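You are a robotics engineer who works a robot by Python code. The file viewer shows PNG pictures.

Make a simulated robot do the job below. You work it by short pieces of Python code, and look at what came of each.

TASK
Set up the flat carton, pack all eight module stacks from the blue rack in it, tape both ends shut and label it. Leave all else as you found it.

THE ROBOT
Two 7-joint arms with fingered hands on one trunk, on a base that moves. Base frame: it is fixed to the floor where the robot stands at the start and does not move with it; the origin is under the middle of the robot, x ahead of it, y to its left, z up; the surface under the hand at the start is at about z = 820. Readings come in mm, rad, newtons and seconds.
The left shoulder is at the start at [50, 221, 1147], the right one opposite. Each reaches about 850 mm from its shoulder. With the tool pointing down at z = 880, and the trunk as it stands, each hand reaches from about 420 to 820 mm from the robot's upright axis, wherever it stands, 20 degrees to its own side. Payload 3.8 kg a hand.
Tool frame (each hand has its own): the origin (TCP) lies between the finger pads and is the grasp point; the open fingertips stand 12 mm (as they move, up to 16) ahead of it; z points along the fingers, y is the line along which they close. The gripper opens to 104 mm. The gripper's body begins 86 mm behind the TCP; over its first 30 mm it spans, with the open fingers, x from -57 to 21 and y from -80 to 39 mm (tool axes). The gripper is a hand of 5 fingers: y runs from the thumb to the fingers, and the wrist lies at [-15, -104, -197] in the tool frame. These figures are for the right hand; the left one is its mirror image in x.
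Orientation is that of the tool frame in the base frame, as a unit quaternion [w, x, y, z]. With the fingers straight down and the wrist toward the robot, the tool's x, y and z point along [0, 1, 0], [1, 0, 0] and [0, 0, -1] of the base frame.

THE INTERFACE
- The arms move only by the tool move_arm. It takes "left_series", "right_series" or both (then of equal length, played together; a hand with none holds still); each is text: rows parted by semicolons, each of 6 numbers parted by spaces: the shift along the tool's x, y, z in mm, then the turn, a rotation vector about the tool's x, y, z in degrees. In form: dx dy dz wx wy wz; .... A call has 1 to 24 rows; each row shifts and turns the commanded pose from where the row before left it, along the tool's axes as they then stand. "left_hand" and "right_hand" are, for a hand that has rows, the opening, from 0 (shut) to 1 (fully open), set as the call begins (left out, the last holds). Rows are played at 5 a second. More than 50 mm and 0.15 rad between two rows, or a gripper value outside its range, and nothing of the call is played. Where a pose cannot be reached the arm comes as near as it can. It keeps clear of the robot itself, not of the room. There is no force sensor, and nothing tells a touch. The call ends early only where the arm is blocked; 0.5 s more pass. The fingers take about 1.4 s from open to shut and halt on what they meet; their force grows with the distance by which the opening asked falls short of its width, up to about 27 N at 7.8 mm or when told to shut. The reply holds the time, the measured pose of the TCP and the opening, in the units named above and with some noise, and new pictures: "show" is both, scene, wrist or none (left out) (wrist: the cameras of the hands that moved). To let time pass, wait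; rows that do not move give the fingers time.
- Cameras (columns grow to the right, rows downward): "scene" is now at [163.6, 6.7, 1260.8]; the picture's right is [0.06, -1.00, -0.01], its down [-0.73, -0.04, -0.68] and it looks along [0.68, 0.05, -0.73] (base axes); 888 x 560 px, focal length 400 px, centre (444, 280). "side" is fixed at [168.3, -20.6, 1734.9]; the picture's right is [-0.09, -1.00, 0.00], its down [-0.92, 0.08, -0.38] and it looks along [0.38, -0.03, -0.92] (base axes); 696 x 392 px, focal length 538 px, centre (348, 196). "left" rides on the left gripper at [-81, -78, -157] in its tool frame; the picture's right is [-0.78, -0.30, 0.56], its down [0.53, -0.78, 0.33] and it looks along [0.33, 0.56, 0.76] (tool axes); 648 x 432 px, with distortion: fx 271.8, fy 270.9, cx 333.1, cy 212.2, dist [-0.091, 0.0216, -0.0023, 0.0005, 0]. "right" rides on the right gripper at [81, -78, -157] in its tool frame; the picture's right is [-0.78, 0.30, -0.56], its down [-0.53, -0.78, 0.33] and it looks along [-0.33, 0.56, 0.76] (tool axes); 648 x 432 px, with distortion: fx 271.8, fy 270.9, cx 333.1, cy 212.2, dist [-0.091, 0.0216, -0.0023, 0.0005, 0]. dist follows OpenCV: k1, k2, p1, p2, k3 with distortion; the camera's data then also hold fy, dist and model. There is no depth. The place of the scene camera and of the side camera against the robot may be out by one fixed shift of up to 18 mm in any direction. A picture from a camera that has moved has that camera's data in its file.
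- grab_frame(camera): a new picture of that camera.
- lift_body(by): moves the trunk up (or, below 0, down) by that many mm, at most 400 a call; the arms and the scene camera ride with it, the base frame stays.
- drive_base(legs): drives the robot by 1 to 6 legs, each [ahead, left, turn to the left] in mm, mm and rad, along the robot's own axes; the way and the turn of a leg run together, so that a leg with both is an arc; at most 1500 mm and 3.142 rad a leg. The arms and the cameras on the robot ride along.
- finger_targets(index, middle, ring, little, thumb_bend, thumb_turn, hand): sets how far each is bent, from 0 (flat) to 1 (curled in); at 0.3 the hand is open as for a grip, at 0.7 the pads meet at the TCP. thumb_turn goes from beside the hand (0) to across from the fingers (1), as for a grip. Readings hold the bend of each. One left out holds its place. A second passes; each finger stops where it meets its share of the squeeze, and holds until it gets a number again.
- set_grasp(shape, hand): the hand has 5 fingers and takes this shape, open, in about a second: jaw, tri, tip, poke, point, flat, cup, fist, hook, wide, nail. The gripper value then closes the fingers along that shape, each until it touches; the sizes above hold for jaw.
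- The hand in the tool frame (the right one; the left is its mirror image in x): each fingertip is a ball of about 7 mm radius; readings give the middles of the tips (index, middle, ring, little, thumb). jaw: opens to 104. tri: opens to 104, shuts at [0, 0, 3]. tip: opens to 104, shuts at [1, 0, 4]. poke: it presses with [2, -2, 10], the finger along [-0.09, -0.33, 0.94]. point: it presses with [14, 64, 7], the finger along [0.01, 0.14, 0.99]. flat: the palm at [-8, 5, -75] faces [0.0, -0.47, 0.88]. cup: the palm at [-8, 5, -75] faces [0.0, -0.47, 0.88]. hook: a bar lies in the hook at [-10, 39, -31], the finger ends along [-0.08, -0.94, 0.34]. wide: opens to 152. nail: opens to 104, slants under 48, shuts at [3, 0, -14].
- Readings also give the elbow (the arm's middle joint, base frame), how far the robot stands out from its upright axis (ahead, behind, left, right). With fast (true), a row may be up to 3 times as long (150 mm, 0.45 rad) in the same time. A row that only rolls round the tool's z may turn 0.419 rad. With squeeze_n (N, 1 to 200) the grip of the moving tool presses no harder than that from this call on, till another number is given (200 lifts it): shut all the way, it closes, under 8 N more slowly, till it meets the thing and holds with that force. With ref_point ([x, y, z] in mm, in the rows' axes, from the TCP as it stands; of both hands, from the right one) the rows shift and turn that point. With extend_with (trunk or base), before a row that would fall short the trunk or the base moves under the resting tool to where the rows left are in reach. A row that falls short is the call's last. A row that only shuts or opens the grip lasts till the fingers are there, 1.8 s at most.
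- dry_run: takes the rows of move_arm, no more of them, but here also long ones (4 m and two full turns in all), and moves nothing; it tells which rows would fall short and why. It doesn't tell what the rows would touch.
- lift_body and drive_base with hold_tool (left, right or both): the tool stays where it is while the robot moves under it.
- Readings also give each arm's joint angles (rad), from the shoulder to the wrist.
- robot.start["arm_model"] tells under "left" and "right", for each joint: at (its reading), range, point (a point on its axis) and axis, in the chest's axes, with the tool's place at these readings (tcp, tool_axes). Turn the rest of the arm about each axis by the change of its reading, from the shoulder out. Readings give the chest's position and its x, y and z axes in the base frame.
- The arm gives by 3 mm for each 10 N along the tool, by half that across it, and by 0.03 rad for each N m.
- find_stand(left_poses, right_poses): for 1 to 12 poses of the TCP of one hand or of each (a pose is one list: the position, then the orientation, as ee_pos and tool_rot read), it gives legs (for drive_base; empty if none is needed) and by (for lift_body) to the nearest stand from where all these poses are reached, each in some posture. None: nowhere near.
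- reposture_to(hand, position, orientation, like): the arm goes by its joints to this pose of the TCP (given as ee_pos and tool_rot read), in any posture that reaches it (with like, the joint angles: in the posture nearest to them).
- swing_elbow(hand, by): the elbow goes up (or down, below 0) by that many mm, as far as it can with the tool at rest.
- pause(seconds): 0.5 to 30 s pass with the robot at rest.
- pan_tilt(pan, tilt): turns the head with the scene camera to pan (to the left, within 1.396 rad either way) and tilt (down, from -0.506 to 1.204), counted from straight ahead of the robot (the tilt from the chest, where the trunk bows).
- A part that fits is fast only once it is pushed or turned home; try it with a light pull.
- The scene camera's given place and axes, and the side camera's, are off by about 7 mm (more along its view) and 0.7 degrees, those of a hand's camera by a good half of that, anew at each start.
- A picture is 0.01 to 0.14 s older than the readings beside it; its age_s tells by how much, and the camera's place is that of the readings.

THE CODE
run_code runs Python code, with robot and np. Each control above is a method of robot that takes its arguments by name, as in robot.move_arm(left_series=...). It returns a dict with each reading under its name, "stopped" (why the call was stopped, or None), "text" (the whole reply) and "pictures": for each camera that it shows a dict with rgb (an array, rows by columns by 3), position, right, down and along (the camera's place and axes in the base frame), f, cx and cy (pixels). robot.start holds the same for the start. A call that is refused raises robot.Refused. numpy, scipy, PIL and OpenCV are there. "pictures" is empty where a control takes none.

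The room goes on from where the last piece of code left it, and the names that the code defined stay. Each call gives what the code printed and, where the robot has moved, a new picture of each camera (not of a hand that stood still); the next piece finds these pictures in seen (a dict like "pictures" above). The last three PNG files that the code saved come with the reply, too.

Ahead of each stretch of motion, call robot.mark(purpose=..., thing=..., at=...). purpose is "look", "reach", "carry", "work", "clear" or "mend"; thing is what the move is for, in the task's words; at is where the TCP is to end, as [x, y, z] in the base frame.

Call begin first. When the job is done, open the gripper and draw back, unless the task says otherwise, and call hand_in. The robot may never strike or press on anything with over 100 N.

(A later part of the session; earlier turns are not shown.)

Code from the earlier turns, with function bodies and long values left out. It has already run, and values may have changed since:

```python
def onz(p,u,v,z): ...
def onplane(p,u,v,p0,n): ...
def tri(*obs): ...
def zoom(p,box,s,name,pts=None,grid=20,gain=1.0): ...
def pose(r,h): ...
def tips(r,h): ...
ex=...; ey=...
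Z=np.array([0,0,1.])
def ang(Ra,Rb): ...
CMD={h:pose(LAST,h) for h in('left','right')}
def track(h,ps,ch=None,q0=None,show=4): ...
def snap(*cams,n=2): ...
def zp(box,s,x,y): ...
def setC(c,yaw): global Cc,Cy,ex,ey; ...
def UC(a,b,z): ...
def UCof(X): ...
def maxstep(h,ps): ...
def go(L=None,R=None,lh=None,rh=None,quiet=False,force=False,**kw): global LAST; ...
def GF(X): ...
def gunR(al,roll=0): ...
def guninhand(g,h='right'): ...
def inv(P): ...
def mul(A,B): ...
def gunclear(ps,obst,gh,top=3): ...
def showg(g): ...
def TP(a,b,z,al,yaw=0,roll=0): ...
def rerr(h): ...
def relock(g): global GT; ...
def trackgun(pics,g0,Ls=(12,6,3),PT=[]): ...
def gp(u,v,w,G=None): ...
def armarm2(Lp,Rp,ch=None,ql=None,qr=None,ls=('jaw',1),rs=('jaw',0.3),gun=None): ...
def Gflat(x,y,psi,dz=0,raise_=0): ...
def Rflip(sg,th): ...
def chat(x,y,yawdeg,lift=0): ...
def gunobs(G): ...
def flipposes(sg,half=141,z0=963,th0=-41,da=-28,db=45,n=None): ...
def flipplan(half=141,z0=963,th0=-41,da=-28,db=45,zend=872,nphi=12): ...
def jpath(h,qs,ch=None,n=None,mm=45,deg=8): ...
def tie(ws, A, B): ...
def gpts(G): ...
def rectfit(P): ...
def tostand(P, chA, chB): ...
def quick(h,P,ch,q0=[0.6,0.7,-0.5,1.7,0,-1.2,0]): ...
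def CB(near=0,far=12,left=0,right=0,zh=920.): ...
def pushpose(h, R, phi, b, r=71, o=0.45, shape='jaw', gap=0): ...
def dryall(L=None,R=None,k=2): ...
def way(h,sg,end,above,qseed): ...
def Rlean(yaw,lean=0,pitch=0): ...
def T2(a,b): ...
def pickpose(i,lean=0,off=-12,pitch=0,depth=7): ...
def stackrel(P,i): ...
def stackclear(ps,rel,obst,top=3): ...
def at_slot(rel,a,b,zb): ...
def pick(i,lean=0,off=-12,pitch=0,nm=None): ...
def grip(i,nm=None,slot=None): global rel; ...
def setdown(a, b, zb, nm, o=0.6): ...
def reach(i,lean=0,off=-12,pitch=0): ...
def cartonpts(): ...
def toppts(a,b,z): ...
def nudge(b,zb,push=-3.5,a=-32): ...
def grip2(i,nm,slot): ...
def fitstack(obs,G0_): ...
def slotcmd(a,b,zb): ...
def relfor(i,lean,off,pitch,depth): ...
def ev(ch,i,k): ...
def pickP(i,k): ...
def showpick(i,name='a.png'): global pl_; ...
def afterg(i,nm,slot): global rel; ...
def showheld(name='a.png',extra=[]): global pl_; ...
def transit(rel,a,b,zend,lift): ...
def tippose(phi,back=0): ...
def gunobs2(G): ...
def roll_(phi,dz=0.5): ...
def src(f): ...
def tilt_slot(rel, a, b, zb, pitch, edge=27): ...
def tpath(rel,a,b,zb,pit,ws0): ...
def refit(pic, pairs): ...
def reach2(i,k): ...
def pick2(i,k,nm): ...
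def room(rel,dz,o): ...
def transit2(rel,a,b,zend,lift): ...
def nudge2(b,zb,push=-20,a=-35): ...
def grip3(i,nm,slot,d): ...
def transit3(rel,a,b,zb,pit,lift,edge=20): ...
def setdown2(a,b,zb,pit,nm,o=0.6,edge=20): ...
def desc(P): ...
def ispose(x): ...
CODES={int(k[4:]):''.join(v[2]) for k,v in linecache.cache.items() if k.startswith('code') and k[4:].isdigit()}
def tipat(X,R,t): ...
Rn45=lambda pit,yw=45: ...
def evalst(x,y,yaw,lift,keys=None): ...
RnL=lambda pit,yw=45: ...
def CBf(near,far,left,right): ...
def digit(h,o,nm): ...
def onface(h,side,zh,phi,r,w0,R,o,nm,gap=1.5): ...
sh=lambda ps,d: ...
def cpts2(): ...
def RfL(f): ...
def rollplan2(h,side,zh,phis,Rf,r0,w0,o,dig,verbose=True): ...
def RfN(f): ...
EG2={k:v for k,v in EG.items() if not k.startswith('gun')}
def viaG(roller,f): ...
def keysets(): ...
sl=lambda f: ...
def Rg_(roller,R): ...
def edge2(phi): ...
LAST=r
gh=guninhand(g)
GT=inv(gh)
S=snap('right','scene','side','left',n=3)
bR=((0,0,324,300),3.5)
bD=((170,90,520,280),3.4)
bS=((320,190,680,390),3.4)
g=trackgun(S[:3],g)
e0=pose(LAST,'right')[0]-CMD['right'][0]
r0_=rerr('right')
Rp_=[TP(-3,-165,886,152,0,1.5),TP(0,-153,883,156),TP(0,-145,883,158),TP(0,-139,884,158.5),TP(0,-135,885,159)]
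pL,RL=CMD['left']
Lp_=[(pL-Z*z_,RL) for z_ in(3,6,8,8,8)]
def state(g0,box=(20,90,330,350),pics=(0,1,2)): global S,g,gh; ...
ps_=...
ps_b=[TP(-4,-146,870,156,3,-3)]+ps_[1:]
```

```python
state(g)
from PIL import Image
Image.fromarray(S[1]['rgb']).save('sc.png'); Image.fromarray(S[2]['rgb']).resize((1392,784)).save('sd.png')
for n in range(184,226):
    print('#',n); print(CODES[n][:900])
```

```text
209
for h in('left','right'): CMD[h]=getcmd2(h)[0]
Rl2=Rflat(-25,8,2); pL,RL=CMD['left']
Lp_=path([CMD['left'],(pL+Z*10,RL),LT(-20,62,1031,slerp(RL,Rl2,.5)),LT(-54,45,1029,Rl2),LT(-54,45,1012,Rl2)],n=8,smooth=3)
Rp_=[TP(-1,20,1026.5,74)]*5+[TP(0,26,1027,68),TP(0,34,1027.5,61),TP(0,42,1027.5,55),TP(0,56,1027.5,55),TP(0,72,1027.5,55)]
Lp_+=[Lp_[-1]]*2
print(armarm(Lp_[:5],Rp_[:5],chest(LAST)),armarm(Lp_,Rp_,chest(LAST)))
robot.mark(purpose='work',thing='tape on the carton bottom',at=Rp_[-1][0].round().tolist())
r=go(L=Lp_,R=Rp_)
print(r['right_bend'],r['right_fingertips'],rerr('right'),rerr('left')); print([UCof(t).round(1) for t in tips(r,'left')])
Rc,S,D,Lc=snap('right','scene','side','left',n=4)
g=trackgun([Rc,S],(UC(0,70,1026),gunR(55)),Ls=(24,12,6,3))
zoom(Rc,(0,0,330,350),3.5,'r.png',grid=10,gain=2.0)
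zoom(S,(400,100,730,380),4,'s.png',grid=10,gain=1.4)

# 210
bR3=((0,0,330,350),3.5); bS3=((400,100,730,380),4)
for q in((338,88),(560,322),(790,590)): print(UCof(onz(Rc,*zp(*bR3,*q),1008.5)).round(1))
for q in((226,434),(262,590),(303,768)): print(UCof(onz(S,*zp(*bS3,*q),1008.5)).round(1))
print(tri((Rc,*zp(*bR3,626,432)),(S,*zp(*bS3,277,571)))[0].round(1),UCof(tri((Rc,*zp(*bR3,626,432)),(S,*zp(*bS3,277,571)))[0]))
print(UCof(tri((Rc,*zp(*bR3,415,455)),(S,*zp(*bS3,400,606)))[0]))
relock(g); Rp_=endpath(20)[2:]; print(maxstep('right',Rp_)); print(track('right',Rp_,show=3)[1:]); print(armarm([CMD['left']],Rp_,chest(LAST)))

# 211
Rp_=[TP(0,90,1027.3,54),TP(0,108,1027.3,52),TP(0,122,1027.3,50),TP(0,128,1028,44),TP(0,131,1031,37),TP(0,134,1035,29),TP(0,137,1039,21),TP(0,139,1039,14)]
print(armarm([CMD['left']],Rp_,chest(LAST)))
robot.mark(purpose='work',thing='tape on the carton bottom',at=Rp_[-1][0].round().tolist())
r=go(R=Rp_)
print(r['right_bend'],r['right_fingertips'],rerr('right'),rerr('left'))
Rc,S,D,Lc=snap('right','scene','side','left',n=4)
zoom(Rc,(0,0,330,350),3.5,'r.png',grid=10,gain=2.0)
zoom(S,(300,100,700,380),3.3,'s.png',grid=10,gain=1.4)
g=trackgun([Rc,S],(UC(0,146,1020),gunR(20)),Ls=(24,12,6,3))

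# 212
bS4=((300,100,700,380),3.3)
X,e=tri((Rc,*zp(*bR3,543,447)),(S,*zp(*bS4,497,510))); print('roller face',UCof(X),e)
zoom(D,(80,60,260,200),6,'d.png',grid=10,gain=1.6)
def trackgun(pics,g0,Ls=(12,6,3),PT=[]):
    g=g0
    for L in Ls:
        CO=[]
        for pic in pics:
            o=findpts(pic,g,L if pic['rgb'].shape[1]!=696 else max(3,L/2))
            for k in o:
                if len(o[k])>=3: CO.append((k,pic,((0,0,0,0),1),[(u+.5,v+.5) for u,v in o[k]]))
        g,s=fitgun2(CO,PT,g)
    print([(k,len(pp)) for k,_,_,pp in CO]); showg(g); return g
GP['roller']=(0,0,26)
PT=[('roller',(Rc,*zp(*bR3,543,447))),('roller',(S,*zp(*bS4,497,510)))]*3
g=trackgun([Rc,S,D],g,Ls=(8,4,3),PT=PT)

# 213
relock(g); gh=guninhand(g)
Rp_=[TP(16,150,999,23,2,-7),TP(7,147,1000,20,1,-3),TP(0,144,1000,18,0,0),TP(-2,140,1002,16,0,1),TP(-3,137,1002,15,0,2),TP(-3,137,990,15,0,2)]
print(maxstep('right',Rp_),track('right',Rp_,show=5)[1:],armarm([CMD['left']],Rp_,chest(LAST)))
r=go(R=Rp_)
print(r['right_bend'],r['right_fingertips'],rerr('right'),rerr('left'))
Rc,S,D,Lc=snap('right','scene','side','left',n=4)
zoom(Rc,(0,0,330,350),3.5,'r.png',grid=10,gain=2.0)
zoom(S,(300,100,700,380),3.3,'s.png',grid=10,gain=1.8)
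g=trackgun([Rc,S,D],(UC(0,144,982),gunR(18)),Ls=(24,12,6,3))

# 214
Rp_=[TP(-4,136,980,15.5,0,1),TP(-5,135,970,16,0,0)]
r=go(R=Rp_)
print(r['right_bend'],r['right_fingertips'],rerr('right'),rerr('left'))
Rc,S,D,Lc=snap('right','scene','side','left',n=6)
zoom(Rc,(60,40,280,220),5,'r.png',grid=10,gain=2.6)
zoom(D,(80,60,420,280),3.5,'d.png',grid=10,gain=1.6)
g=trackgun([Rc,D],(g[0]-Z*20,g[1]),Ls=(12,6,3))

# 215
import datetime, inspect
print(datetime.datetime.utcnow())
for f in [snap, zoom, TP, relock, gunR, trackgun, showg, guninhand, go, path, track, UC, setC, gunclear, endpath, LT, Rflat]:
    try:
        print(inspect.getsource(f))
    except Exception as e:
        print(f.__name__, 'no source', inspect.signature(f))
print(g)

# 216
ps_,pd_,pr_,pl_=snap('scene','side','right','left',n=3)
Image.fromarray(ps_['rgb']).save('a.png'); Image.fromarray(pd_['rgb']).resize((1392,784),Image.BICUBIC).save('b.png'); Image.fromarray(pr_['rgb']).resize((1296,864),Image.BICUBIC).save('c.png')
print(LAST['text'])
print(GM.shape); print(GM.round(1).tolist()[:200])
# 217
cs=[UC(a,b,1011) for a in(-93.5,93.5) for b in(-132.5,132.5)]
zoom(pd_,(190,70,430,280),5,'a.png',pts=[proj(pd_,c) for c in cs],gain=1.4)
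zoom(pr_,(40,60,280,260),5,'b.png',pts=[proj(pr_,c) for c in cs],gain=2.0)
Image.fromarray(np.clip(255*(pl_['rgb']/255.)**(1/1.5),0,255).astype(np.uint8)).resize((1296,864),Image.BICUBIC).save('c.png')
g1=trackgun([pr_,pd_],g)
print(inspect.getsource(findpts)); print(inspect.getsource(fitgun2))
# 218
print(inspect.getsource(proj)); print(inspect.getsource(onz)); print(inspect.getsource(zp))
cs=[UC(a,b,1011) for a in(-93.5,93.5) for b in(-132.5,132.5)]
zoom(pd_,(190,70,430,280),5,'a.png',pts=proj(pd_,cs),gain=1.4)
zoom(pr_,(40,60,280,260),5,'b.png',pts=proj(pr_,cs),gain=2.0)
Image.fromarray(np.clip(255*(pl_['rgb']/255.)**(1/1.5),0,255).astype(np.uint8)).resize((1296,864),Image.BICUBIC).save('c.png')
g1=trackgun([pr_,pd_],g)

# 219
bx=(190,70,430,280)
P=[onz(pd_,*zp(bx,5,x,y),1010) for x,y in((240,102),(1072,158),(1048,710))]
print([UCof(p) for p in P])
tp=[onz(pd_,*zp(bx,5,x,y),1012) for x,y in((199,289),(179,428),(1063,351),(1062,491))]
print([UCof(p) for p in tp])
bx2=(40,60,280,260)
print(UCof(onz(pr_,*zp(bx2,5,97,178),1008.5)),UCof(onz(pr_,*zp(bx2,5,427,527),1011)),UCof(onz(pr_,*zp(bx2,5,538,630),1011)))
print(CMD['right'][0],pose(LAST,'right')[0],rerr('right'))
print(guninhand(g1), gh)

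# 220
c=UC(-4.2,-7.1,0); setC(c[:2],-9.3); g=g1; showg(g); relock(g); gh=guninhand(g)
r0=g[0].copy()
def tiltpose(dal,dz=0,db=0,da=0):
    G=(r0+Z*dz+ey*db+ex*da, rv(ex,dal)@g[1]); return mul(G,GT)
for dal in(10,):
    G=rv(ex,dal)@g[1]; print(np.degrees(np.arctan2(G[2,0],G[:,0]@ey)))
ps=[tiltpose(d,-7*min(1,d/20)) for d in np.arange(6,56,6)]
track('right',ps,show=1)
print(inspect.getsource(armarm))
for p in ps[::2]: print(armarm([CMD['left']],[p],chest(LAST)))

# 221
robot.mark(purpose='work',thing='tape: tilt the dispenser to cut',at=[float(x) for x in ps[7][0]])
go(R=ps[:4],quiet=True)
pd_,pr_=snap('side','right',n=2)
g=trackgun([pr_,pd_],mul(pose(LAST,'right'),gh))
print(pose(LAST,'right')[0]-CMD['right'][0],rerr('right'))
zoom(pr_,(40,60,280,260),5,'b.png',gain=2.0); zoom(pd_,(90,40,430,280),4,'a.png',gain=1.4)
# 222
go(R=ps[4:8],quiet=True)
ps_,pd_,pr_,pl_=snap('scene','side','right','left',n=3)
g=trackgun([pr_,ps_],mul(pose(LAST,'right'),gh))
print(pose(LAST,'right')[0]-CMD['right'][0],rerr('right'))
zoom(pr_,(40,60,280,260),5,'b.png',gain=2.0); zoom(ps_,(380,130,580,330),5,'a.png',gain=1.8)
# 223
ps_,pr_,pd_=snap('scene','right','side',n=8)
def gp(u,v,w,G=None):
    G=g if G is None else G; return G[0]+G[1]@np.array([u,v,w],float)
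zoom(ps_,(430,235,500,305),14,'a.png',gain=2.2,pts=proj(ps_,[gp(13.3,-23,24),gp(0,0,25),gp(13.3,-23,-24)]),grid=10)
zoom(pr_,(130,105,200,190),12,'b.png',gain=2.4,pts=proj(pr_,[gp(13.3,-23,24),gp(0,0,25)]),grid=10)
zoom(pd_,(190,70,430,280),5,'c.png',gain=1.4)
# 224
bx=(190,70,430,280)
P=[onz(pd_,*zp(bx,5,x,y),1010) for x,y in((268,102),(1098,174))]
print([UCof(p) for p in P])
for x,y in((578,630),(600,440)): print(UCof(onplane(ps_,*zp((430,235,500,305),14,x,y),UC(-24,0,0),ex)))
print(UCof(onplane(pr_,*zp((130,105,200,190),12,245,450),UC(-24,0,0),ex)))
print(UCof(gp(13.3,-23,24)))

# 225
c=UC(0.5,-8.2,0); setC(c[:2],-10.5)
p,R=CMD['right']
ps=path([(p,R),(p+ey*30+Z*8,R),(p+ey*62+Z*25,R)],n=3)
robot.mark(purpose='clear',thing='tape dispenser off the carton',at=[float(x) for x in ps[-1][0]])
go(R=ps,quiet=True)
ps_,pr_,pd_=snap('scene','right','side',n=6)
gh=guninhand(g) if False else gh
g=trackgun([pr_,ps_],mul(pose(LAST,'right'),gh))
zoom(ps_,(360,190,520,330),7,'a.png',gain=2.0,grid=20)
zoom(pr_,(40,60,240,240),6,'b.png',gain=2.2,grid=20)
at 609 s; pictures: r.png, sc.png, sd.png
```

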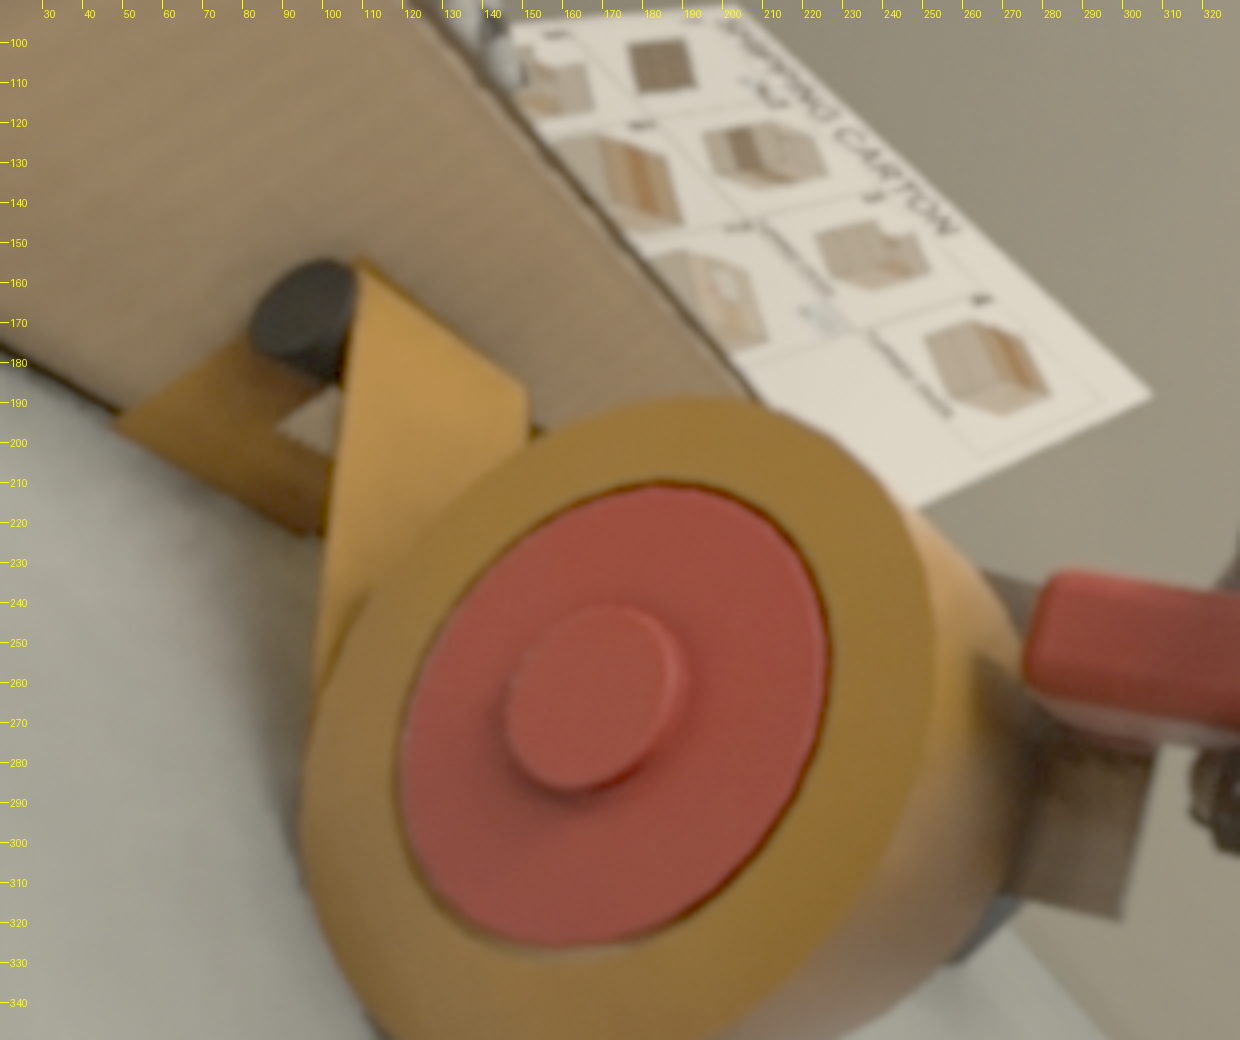

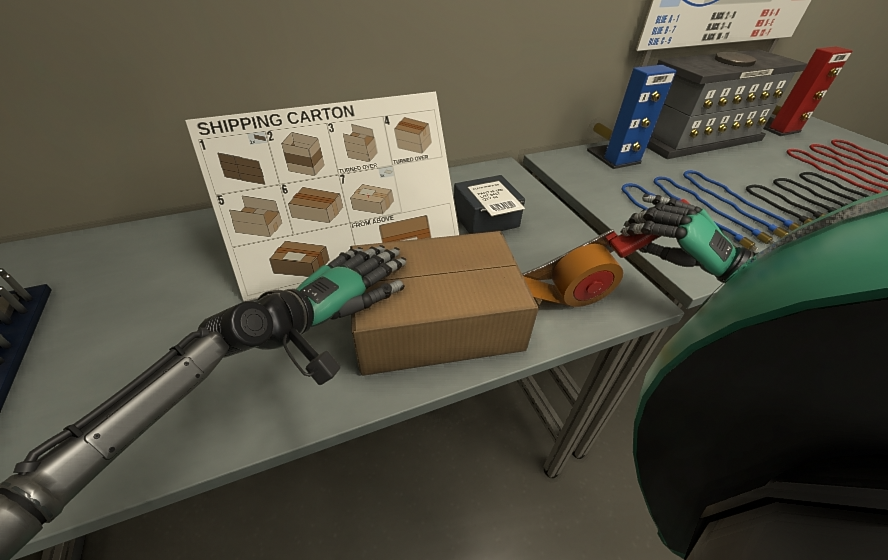

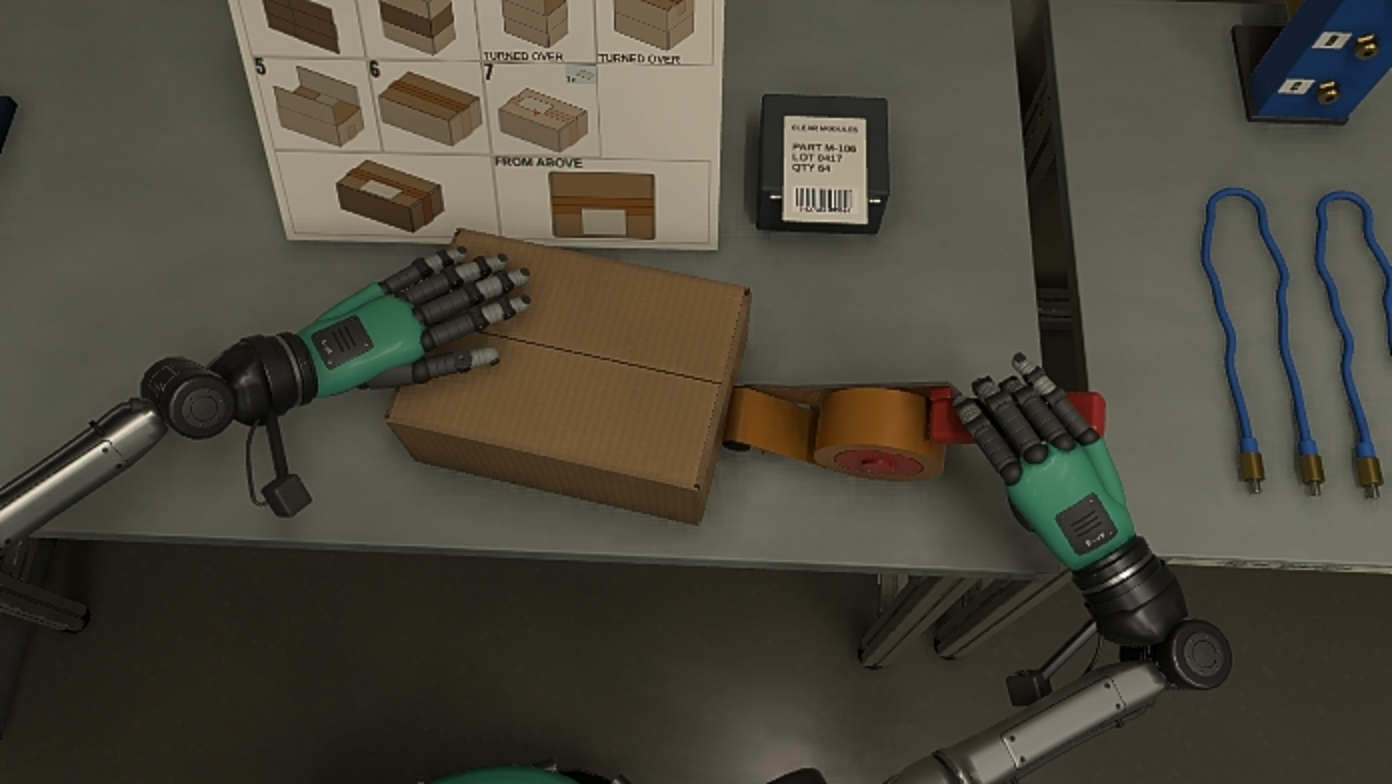

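```python
showg(g); print(UCof(mul(CMD['right'],inv(GT))[0]))
for n in range(196,209):
    print('#',n); print(CODES[n][:600])
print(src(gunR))
ps=[TP(-4,-146,870,156,3,-3),TP(-2,-144,872,157,1,-1),TP(0,-142,876,159),TP(0,-141,884,162),TP(0,-141,893,165)]
print(maxstep('right',ps),track('right',ps,show=1)[1:]); dryall(R=ps,k=1)
```

```text
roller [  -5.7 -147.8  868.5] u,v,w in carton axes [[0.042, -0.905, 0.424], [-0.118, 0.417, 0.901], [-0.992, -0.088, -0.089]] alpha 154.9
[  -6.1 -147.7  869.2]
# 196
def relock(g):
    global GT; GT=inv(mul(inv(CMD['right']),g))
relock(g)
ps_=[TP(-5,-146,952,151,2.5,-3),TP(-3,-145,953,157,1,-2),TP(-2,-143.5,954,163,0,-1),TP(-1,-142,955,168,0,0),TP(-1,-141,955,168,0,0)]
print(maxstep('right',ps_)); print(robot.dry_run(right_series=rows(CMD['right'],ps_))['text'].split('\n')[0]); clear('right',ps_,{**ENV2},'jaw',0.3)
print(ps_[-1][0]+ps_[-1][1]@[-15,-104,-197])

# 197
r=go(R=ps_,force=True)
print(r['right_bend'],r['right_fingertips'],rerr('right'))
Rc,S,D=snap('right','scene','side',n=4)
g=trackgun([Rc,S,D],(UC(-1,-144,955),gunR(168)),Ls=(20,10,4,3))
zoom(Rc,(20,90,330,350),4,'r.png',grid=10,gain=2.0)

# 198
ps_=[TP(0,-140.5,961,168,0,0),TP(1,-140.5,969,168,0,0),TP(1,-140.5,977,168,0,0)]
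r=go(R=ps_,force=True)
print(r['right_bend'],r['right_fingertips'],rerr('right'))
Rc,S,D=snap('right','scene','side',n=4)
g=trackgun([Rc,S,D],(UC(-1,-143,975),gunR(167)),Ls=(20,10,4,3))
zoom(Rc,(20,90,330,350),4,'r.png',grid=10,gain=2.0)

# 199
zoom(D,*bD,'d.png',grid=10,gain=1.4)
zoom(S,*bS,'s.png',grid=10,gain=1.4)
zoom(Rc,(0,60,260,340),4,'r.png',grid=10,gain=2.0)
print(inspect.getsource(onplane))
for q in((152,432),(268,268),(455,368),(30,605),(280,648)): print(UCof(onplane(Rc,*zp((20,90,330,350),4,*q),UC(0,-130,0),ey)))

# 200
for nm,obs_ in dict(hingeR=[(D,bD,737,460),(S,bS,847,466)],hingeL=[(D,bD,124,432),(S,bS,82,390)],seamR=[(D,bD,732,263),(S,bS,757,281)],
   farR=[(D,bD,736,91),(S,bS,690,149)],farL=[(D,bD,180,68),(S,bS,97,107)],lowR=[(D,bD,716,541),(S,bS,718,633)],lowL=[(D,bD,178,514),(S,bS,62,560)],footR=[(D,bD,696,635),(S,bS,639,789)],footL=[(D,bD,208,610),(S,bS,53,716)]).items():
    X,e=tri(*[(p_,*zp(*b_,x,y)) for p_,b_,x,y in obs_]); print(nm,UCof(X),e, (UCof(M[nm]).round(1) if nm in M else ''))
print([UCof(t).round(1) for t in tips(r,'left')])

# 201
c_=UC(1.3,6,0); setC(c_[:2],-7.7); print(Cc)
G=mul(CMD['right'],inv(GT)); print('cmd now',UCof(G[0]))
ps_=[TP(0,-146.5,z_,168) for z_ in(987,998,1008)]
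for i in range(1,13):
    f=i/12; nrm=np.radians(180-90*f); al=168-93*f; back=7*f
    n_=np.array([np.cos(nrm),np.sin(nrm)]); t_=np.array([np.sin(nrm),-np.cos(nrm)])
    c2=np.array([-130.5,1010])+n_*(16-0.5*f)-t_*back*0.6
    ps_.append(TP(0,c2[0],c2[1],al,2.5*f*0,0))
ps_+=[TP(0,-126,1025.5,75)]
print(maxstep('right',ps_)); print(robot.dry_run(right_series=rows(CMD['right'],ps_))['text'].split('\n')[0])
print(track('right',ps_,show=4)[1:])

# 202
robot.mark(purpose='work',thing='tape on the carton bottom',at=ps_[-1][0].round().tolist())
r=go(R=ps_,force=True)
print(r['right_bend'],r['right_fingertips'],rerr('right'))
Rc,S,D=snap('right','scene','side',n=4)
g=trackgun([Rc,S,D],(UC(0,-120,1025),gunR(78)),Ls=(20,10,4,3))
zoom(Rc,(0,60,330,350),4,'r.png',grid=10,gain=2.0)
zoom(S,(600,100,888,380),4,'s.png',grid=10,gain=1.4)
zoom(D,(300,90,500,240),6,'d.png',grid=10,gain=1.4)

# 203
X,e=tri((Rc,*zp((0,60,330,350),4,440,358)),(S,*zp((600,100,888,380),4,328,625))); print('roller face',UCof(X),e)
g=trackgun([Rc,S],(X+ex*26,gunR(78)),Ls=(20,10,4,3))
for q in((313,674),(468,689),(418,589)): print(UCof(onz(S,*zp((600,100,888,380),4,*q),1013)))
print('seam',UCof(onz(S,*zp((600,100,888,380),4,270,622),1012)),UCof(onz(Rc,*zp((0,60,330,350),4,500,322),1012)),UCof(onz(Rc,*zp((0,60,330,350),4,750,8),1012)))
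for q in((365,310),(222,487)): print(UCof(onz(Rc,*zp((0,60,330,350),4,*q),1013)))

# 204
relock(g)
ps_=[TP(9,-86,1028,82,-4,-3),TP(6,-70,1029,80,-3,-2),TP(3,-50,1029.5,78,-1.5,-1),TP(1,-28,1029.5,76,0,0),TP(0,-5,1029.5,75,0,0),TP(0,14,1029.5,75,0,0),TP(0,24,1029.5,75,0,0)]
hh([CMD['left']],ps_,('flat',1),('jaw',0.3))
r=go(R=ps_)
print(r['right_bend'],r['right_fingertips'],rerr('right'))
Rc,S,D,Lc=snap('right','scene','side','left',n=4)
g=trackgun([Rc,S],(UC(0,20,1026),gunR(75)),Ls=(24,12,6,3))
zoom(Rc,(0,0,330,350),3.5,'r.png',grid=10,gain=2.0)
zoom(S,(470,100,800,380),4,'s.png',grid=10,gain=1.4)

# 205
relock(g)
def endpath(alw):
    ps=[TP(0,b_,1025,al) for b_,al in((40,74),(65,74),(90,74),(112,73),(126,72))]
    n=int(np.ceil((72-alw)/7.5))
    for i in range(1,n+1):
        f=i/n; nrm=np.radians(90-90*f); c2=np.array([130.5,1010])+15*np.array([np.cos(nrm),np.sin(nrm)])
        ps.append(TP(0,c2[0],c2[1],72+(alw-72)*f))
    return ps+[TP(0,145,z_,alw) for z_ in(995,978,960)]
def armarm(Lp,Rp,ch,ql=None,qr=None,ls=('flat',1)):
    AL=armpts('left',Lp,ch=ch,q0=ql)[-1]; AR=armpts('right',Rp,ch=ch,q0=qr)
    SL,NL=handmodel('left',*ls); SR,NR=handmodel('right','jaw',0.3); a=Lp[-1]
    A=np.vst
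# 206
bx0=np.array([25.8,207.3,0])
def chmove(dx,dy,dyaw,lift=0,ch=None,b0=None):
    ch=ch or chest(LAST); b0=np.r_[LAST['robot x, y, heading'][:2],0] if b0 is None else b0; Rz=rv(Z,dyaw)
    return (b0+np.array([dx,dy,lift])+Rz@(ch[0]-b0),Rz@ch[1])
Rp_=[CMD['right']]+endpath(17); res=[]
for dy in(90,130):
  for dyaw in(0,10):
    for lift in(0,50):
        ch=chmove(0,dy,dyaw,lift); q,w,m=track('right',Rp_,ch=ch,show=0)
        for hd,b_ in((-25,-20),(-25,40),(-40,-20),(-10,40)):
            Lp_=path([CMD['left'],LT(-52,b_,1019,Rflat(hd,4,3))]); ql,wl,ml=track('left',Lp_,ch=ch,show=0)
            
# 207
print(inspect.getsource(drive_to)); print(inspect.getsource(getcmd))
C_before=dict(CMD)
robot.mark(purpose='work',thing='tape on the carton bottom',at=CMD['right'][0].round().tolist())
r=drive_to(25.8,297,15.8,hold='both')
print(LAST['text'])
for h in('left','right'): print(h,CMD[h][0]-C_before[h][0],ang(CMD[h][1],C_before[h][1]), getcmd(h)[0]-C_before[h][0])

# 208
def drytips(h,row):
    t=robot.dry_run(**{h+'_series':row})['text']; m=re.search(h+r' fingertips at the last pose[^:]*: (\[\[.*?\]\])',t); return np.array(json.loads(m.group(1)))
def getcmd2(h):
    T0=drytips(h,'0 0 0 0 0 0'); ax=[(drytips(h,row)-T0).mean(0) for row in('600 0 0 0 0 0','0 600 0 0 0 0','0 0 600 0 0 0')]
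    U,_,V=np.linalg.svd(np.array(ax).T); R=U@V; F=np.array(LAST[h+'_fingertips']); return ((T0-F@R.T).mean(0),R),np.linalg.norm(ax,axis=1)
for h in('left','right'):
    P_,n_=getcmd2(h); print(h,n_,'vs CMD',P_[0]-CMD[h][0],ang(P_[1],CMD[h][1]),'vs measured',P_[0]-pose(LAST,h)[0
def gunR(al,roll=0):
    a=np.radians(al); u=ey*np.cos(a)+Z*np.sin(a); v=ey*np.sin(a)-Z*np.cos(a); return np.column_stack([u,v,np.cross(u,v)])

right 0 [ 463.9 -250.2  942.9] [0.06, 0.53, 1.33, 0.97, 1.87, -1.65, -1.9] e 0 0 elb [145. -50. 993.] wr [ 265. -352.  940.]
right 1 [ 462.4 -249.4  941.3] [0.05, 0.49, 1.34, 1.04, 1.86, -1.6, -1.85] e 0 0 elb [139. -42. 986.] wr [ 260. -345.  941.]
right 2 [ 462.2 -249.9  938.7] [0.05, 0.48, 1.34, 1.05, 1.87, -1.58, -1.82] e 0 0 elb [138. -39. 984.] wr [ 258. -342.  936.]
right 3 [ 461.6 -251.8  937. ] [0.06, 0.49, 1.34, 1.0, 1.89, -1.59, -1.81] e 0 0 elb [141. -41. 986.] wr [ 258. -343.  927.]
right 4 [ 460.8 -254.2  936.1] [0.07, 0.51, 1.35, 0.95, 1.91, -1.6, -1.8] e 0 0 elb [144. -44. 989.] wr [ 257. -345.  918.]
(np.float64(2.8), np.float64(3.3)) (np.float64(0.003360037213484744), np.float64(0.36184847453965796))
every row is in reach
at 609 s; pictures: scene, side
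```

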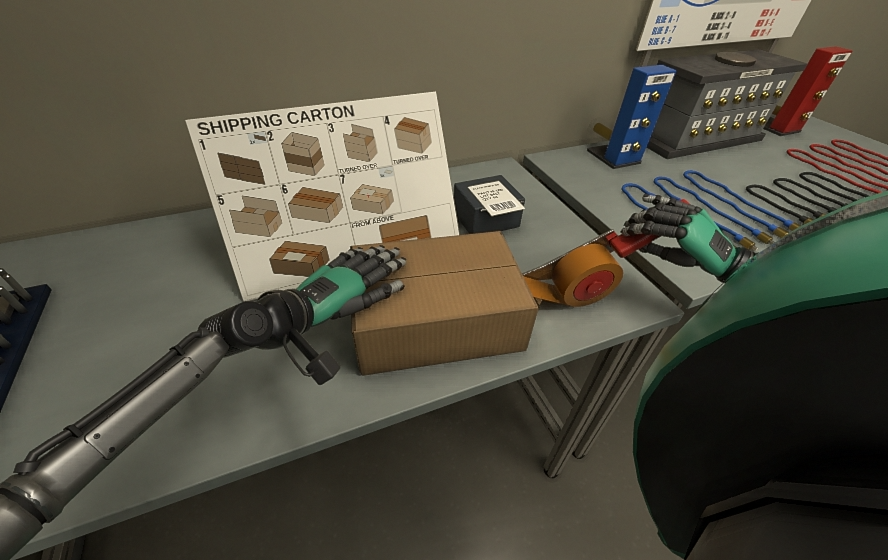

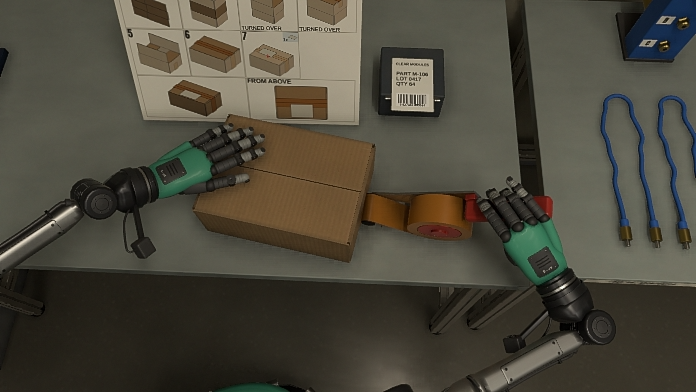

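```python
robot.mark(purpose='work',thing='tape on the carton top',at=ps[-1][0].round().tolist())
go(R=ps,quiet=True)
state((UC(0,-145,890),gunR(163)))
zoom(S[2],(300,120,480,280),6,'d.png',gain=1.4)
```

```text
rms 1.47 []
rms 0.7 []
rms 0.6 []
rms 0.64 []
[('core', 30), ('roller', 6), ('core', 30), ('core', 29), ('roller', 6)]
roller [  -2.6 -145.7  880. ] u,v,w in carton axes [[0.01, -0.949, 0.315], [-0.036, 0.314, 0.949], [-0.999, -0.021, -0.031]] alpha 161.6
cmd roller [  -0. -141.  893.] in hand [199.9  -7.6  -8.8] [[-0.79, -0.02, -0.61], [0.16, 0.96, -0.24], [0.59, -0.28, -0.75]]
arm err (a,b,z) [-3.9 -6.7 -0.1] [-0.8  0.1 -0.2] [0.62, 0.62, 0.7, 0.4, 0.69, 1.0]
at 611 s; pictures: scene, right, side, r.png, d.png
```

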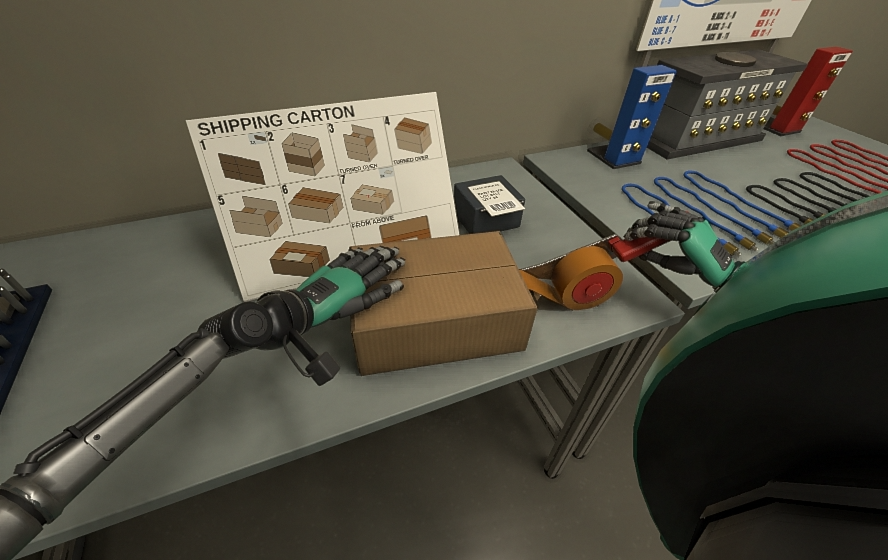

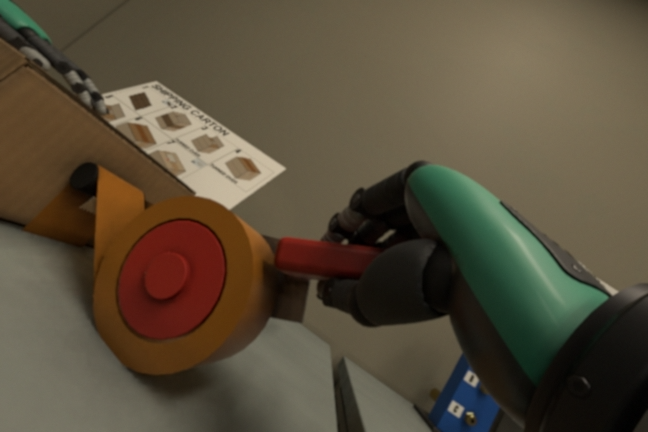

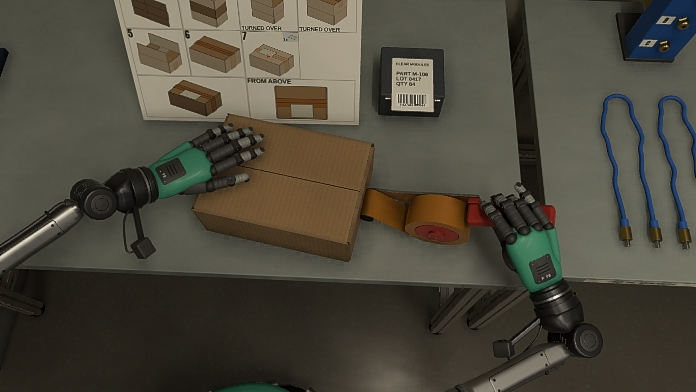

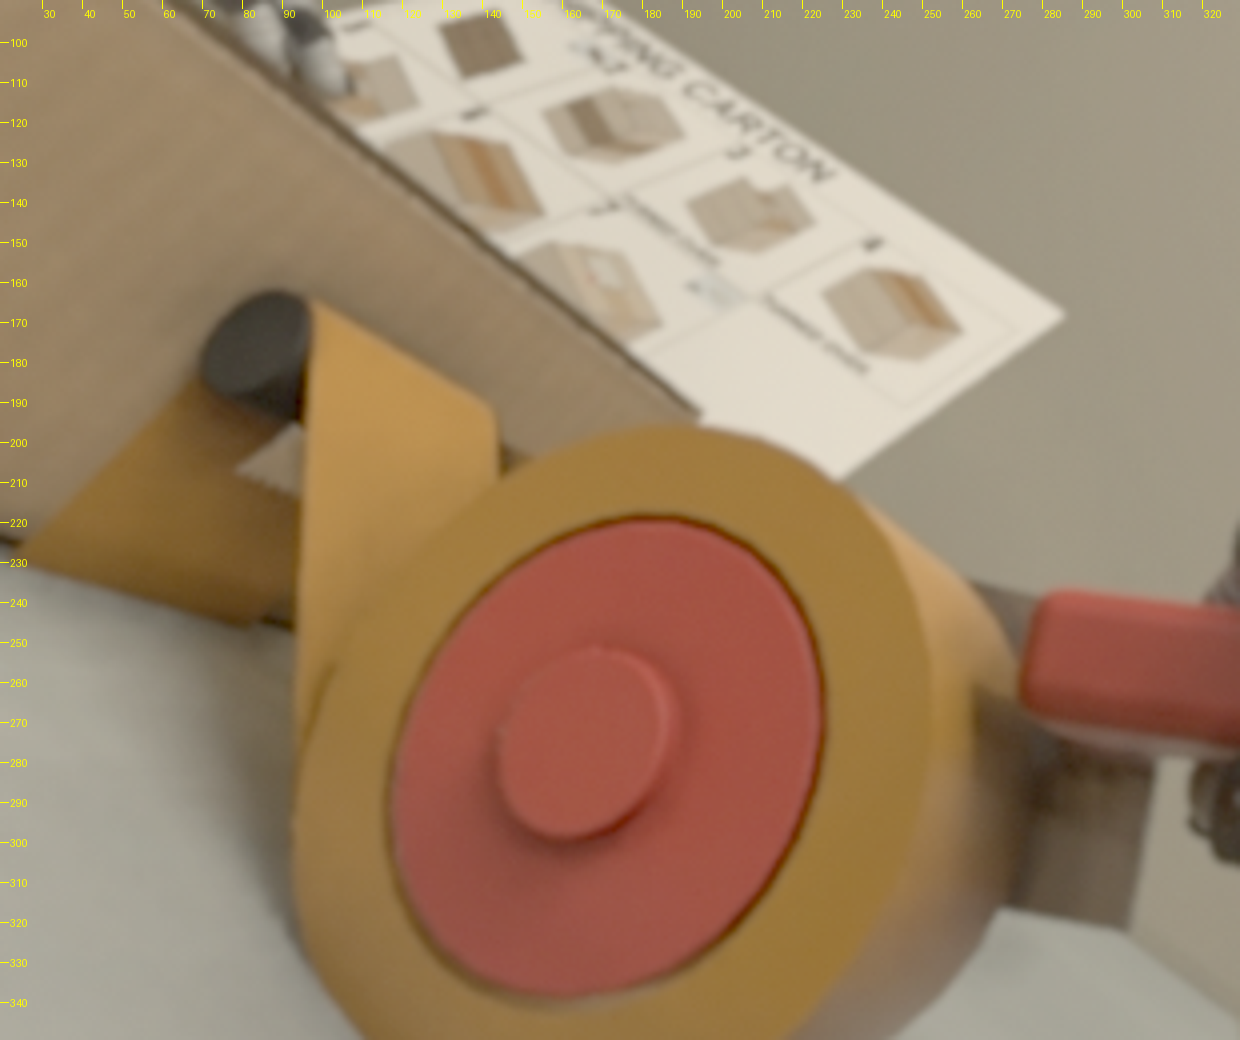

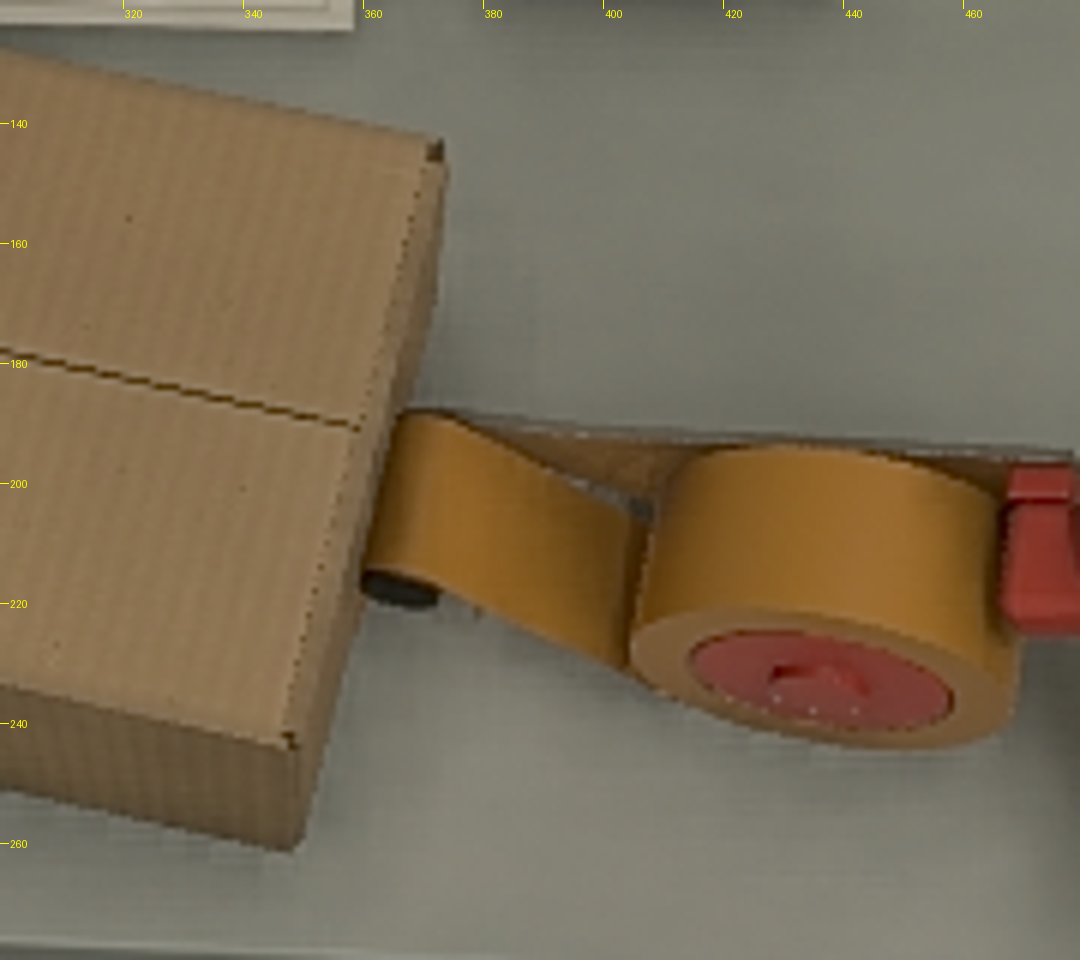

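```python
relock(g)
ps=[TP(-2,-146,886,163),TP(-1,-146.3,893,165),TP(0,-146.6,900,166.5),TP(0,-146.8,905,167)]
go(R=ps,quiet=True)
state((UC(0,-145,900),gunR(165)))
zoom(S[2],(300,120,480,280),6,'d.png',gain=1.4)
```

```text
rms 1.29 []
rms 0.67 []
rms 0.64 []
rms 0.69 []
[('core', 30), ('roller', 5), ('core', 30), ('roller', 10), ('core', 30), ('roller', 6)]
roller [  -2.4 -145.6  913. ] u,v,w in carton axes [[0.011, -0.988, 0.155], [0.003, 0.155, 0.988], [-1.0, -0.011, 0.005]] alpha 171.1
cmd roller [   0.  -146.8  905. ] in hand [199.1  -1.4  -8.7] [[-0.8, -0.08, -0.59], [0.1, 0.96, -0.27], [0.59, -0.28, -0.76]]
arm err (a,b,z) [-4.3 -5.7 -0.9] [-0.5 -0.  -0.2] [0.62, 0.62, 0.7, 0.4, 0.69, 1.0]
at 612 s; pictures: scene, right, side, r.png, d.png
```

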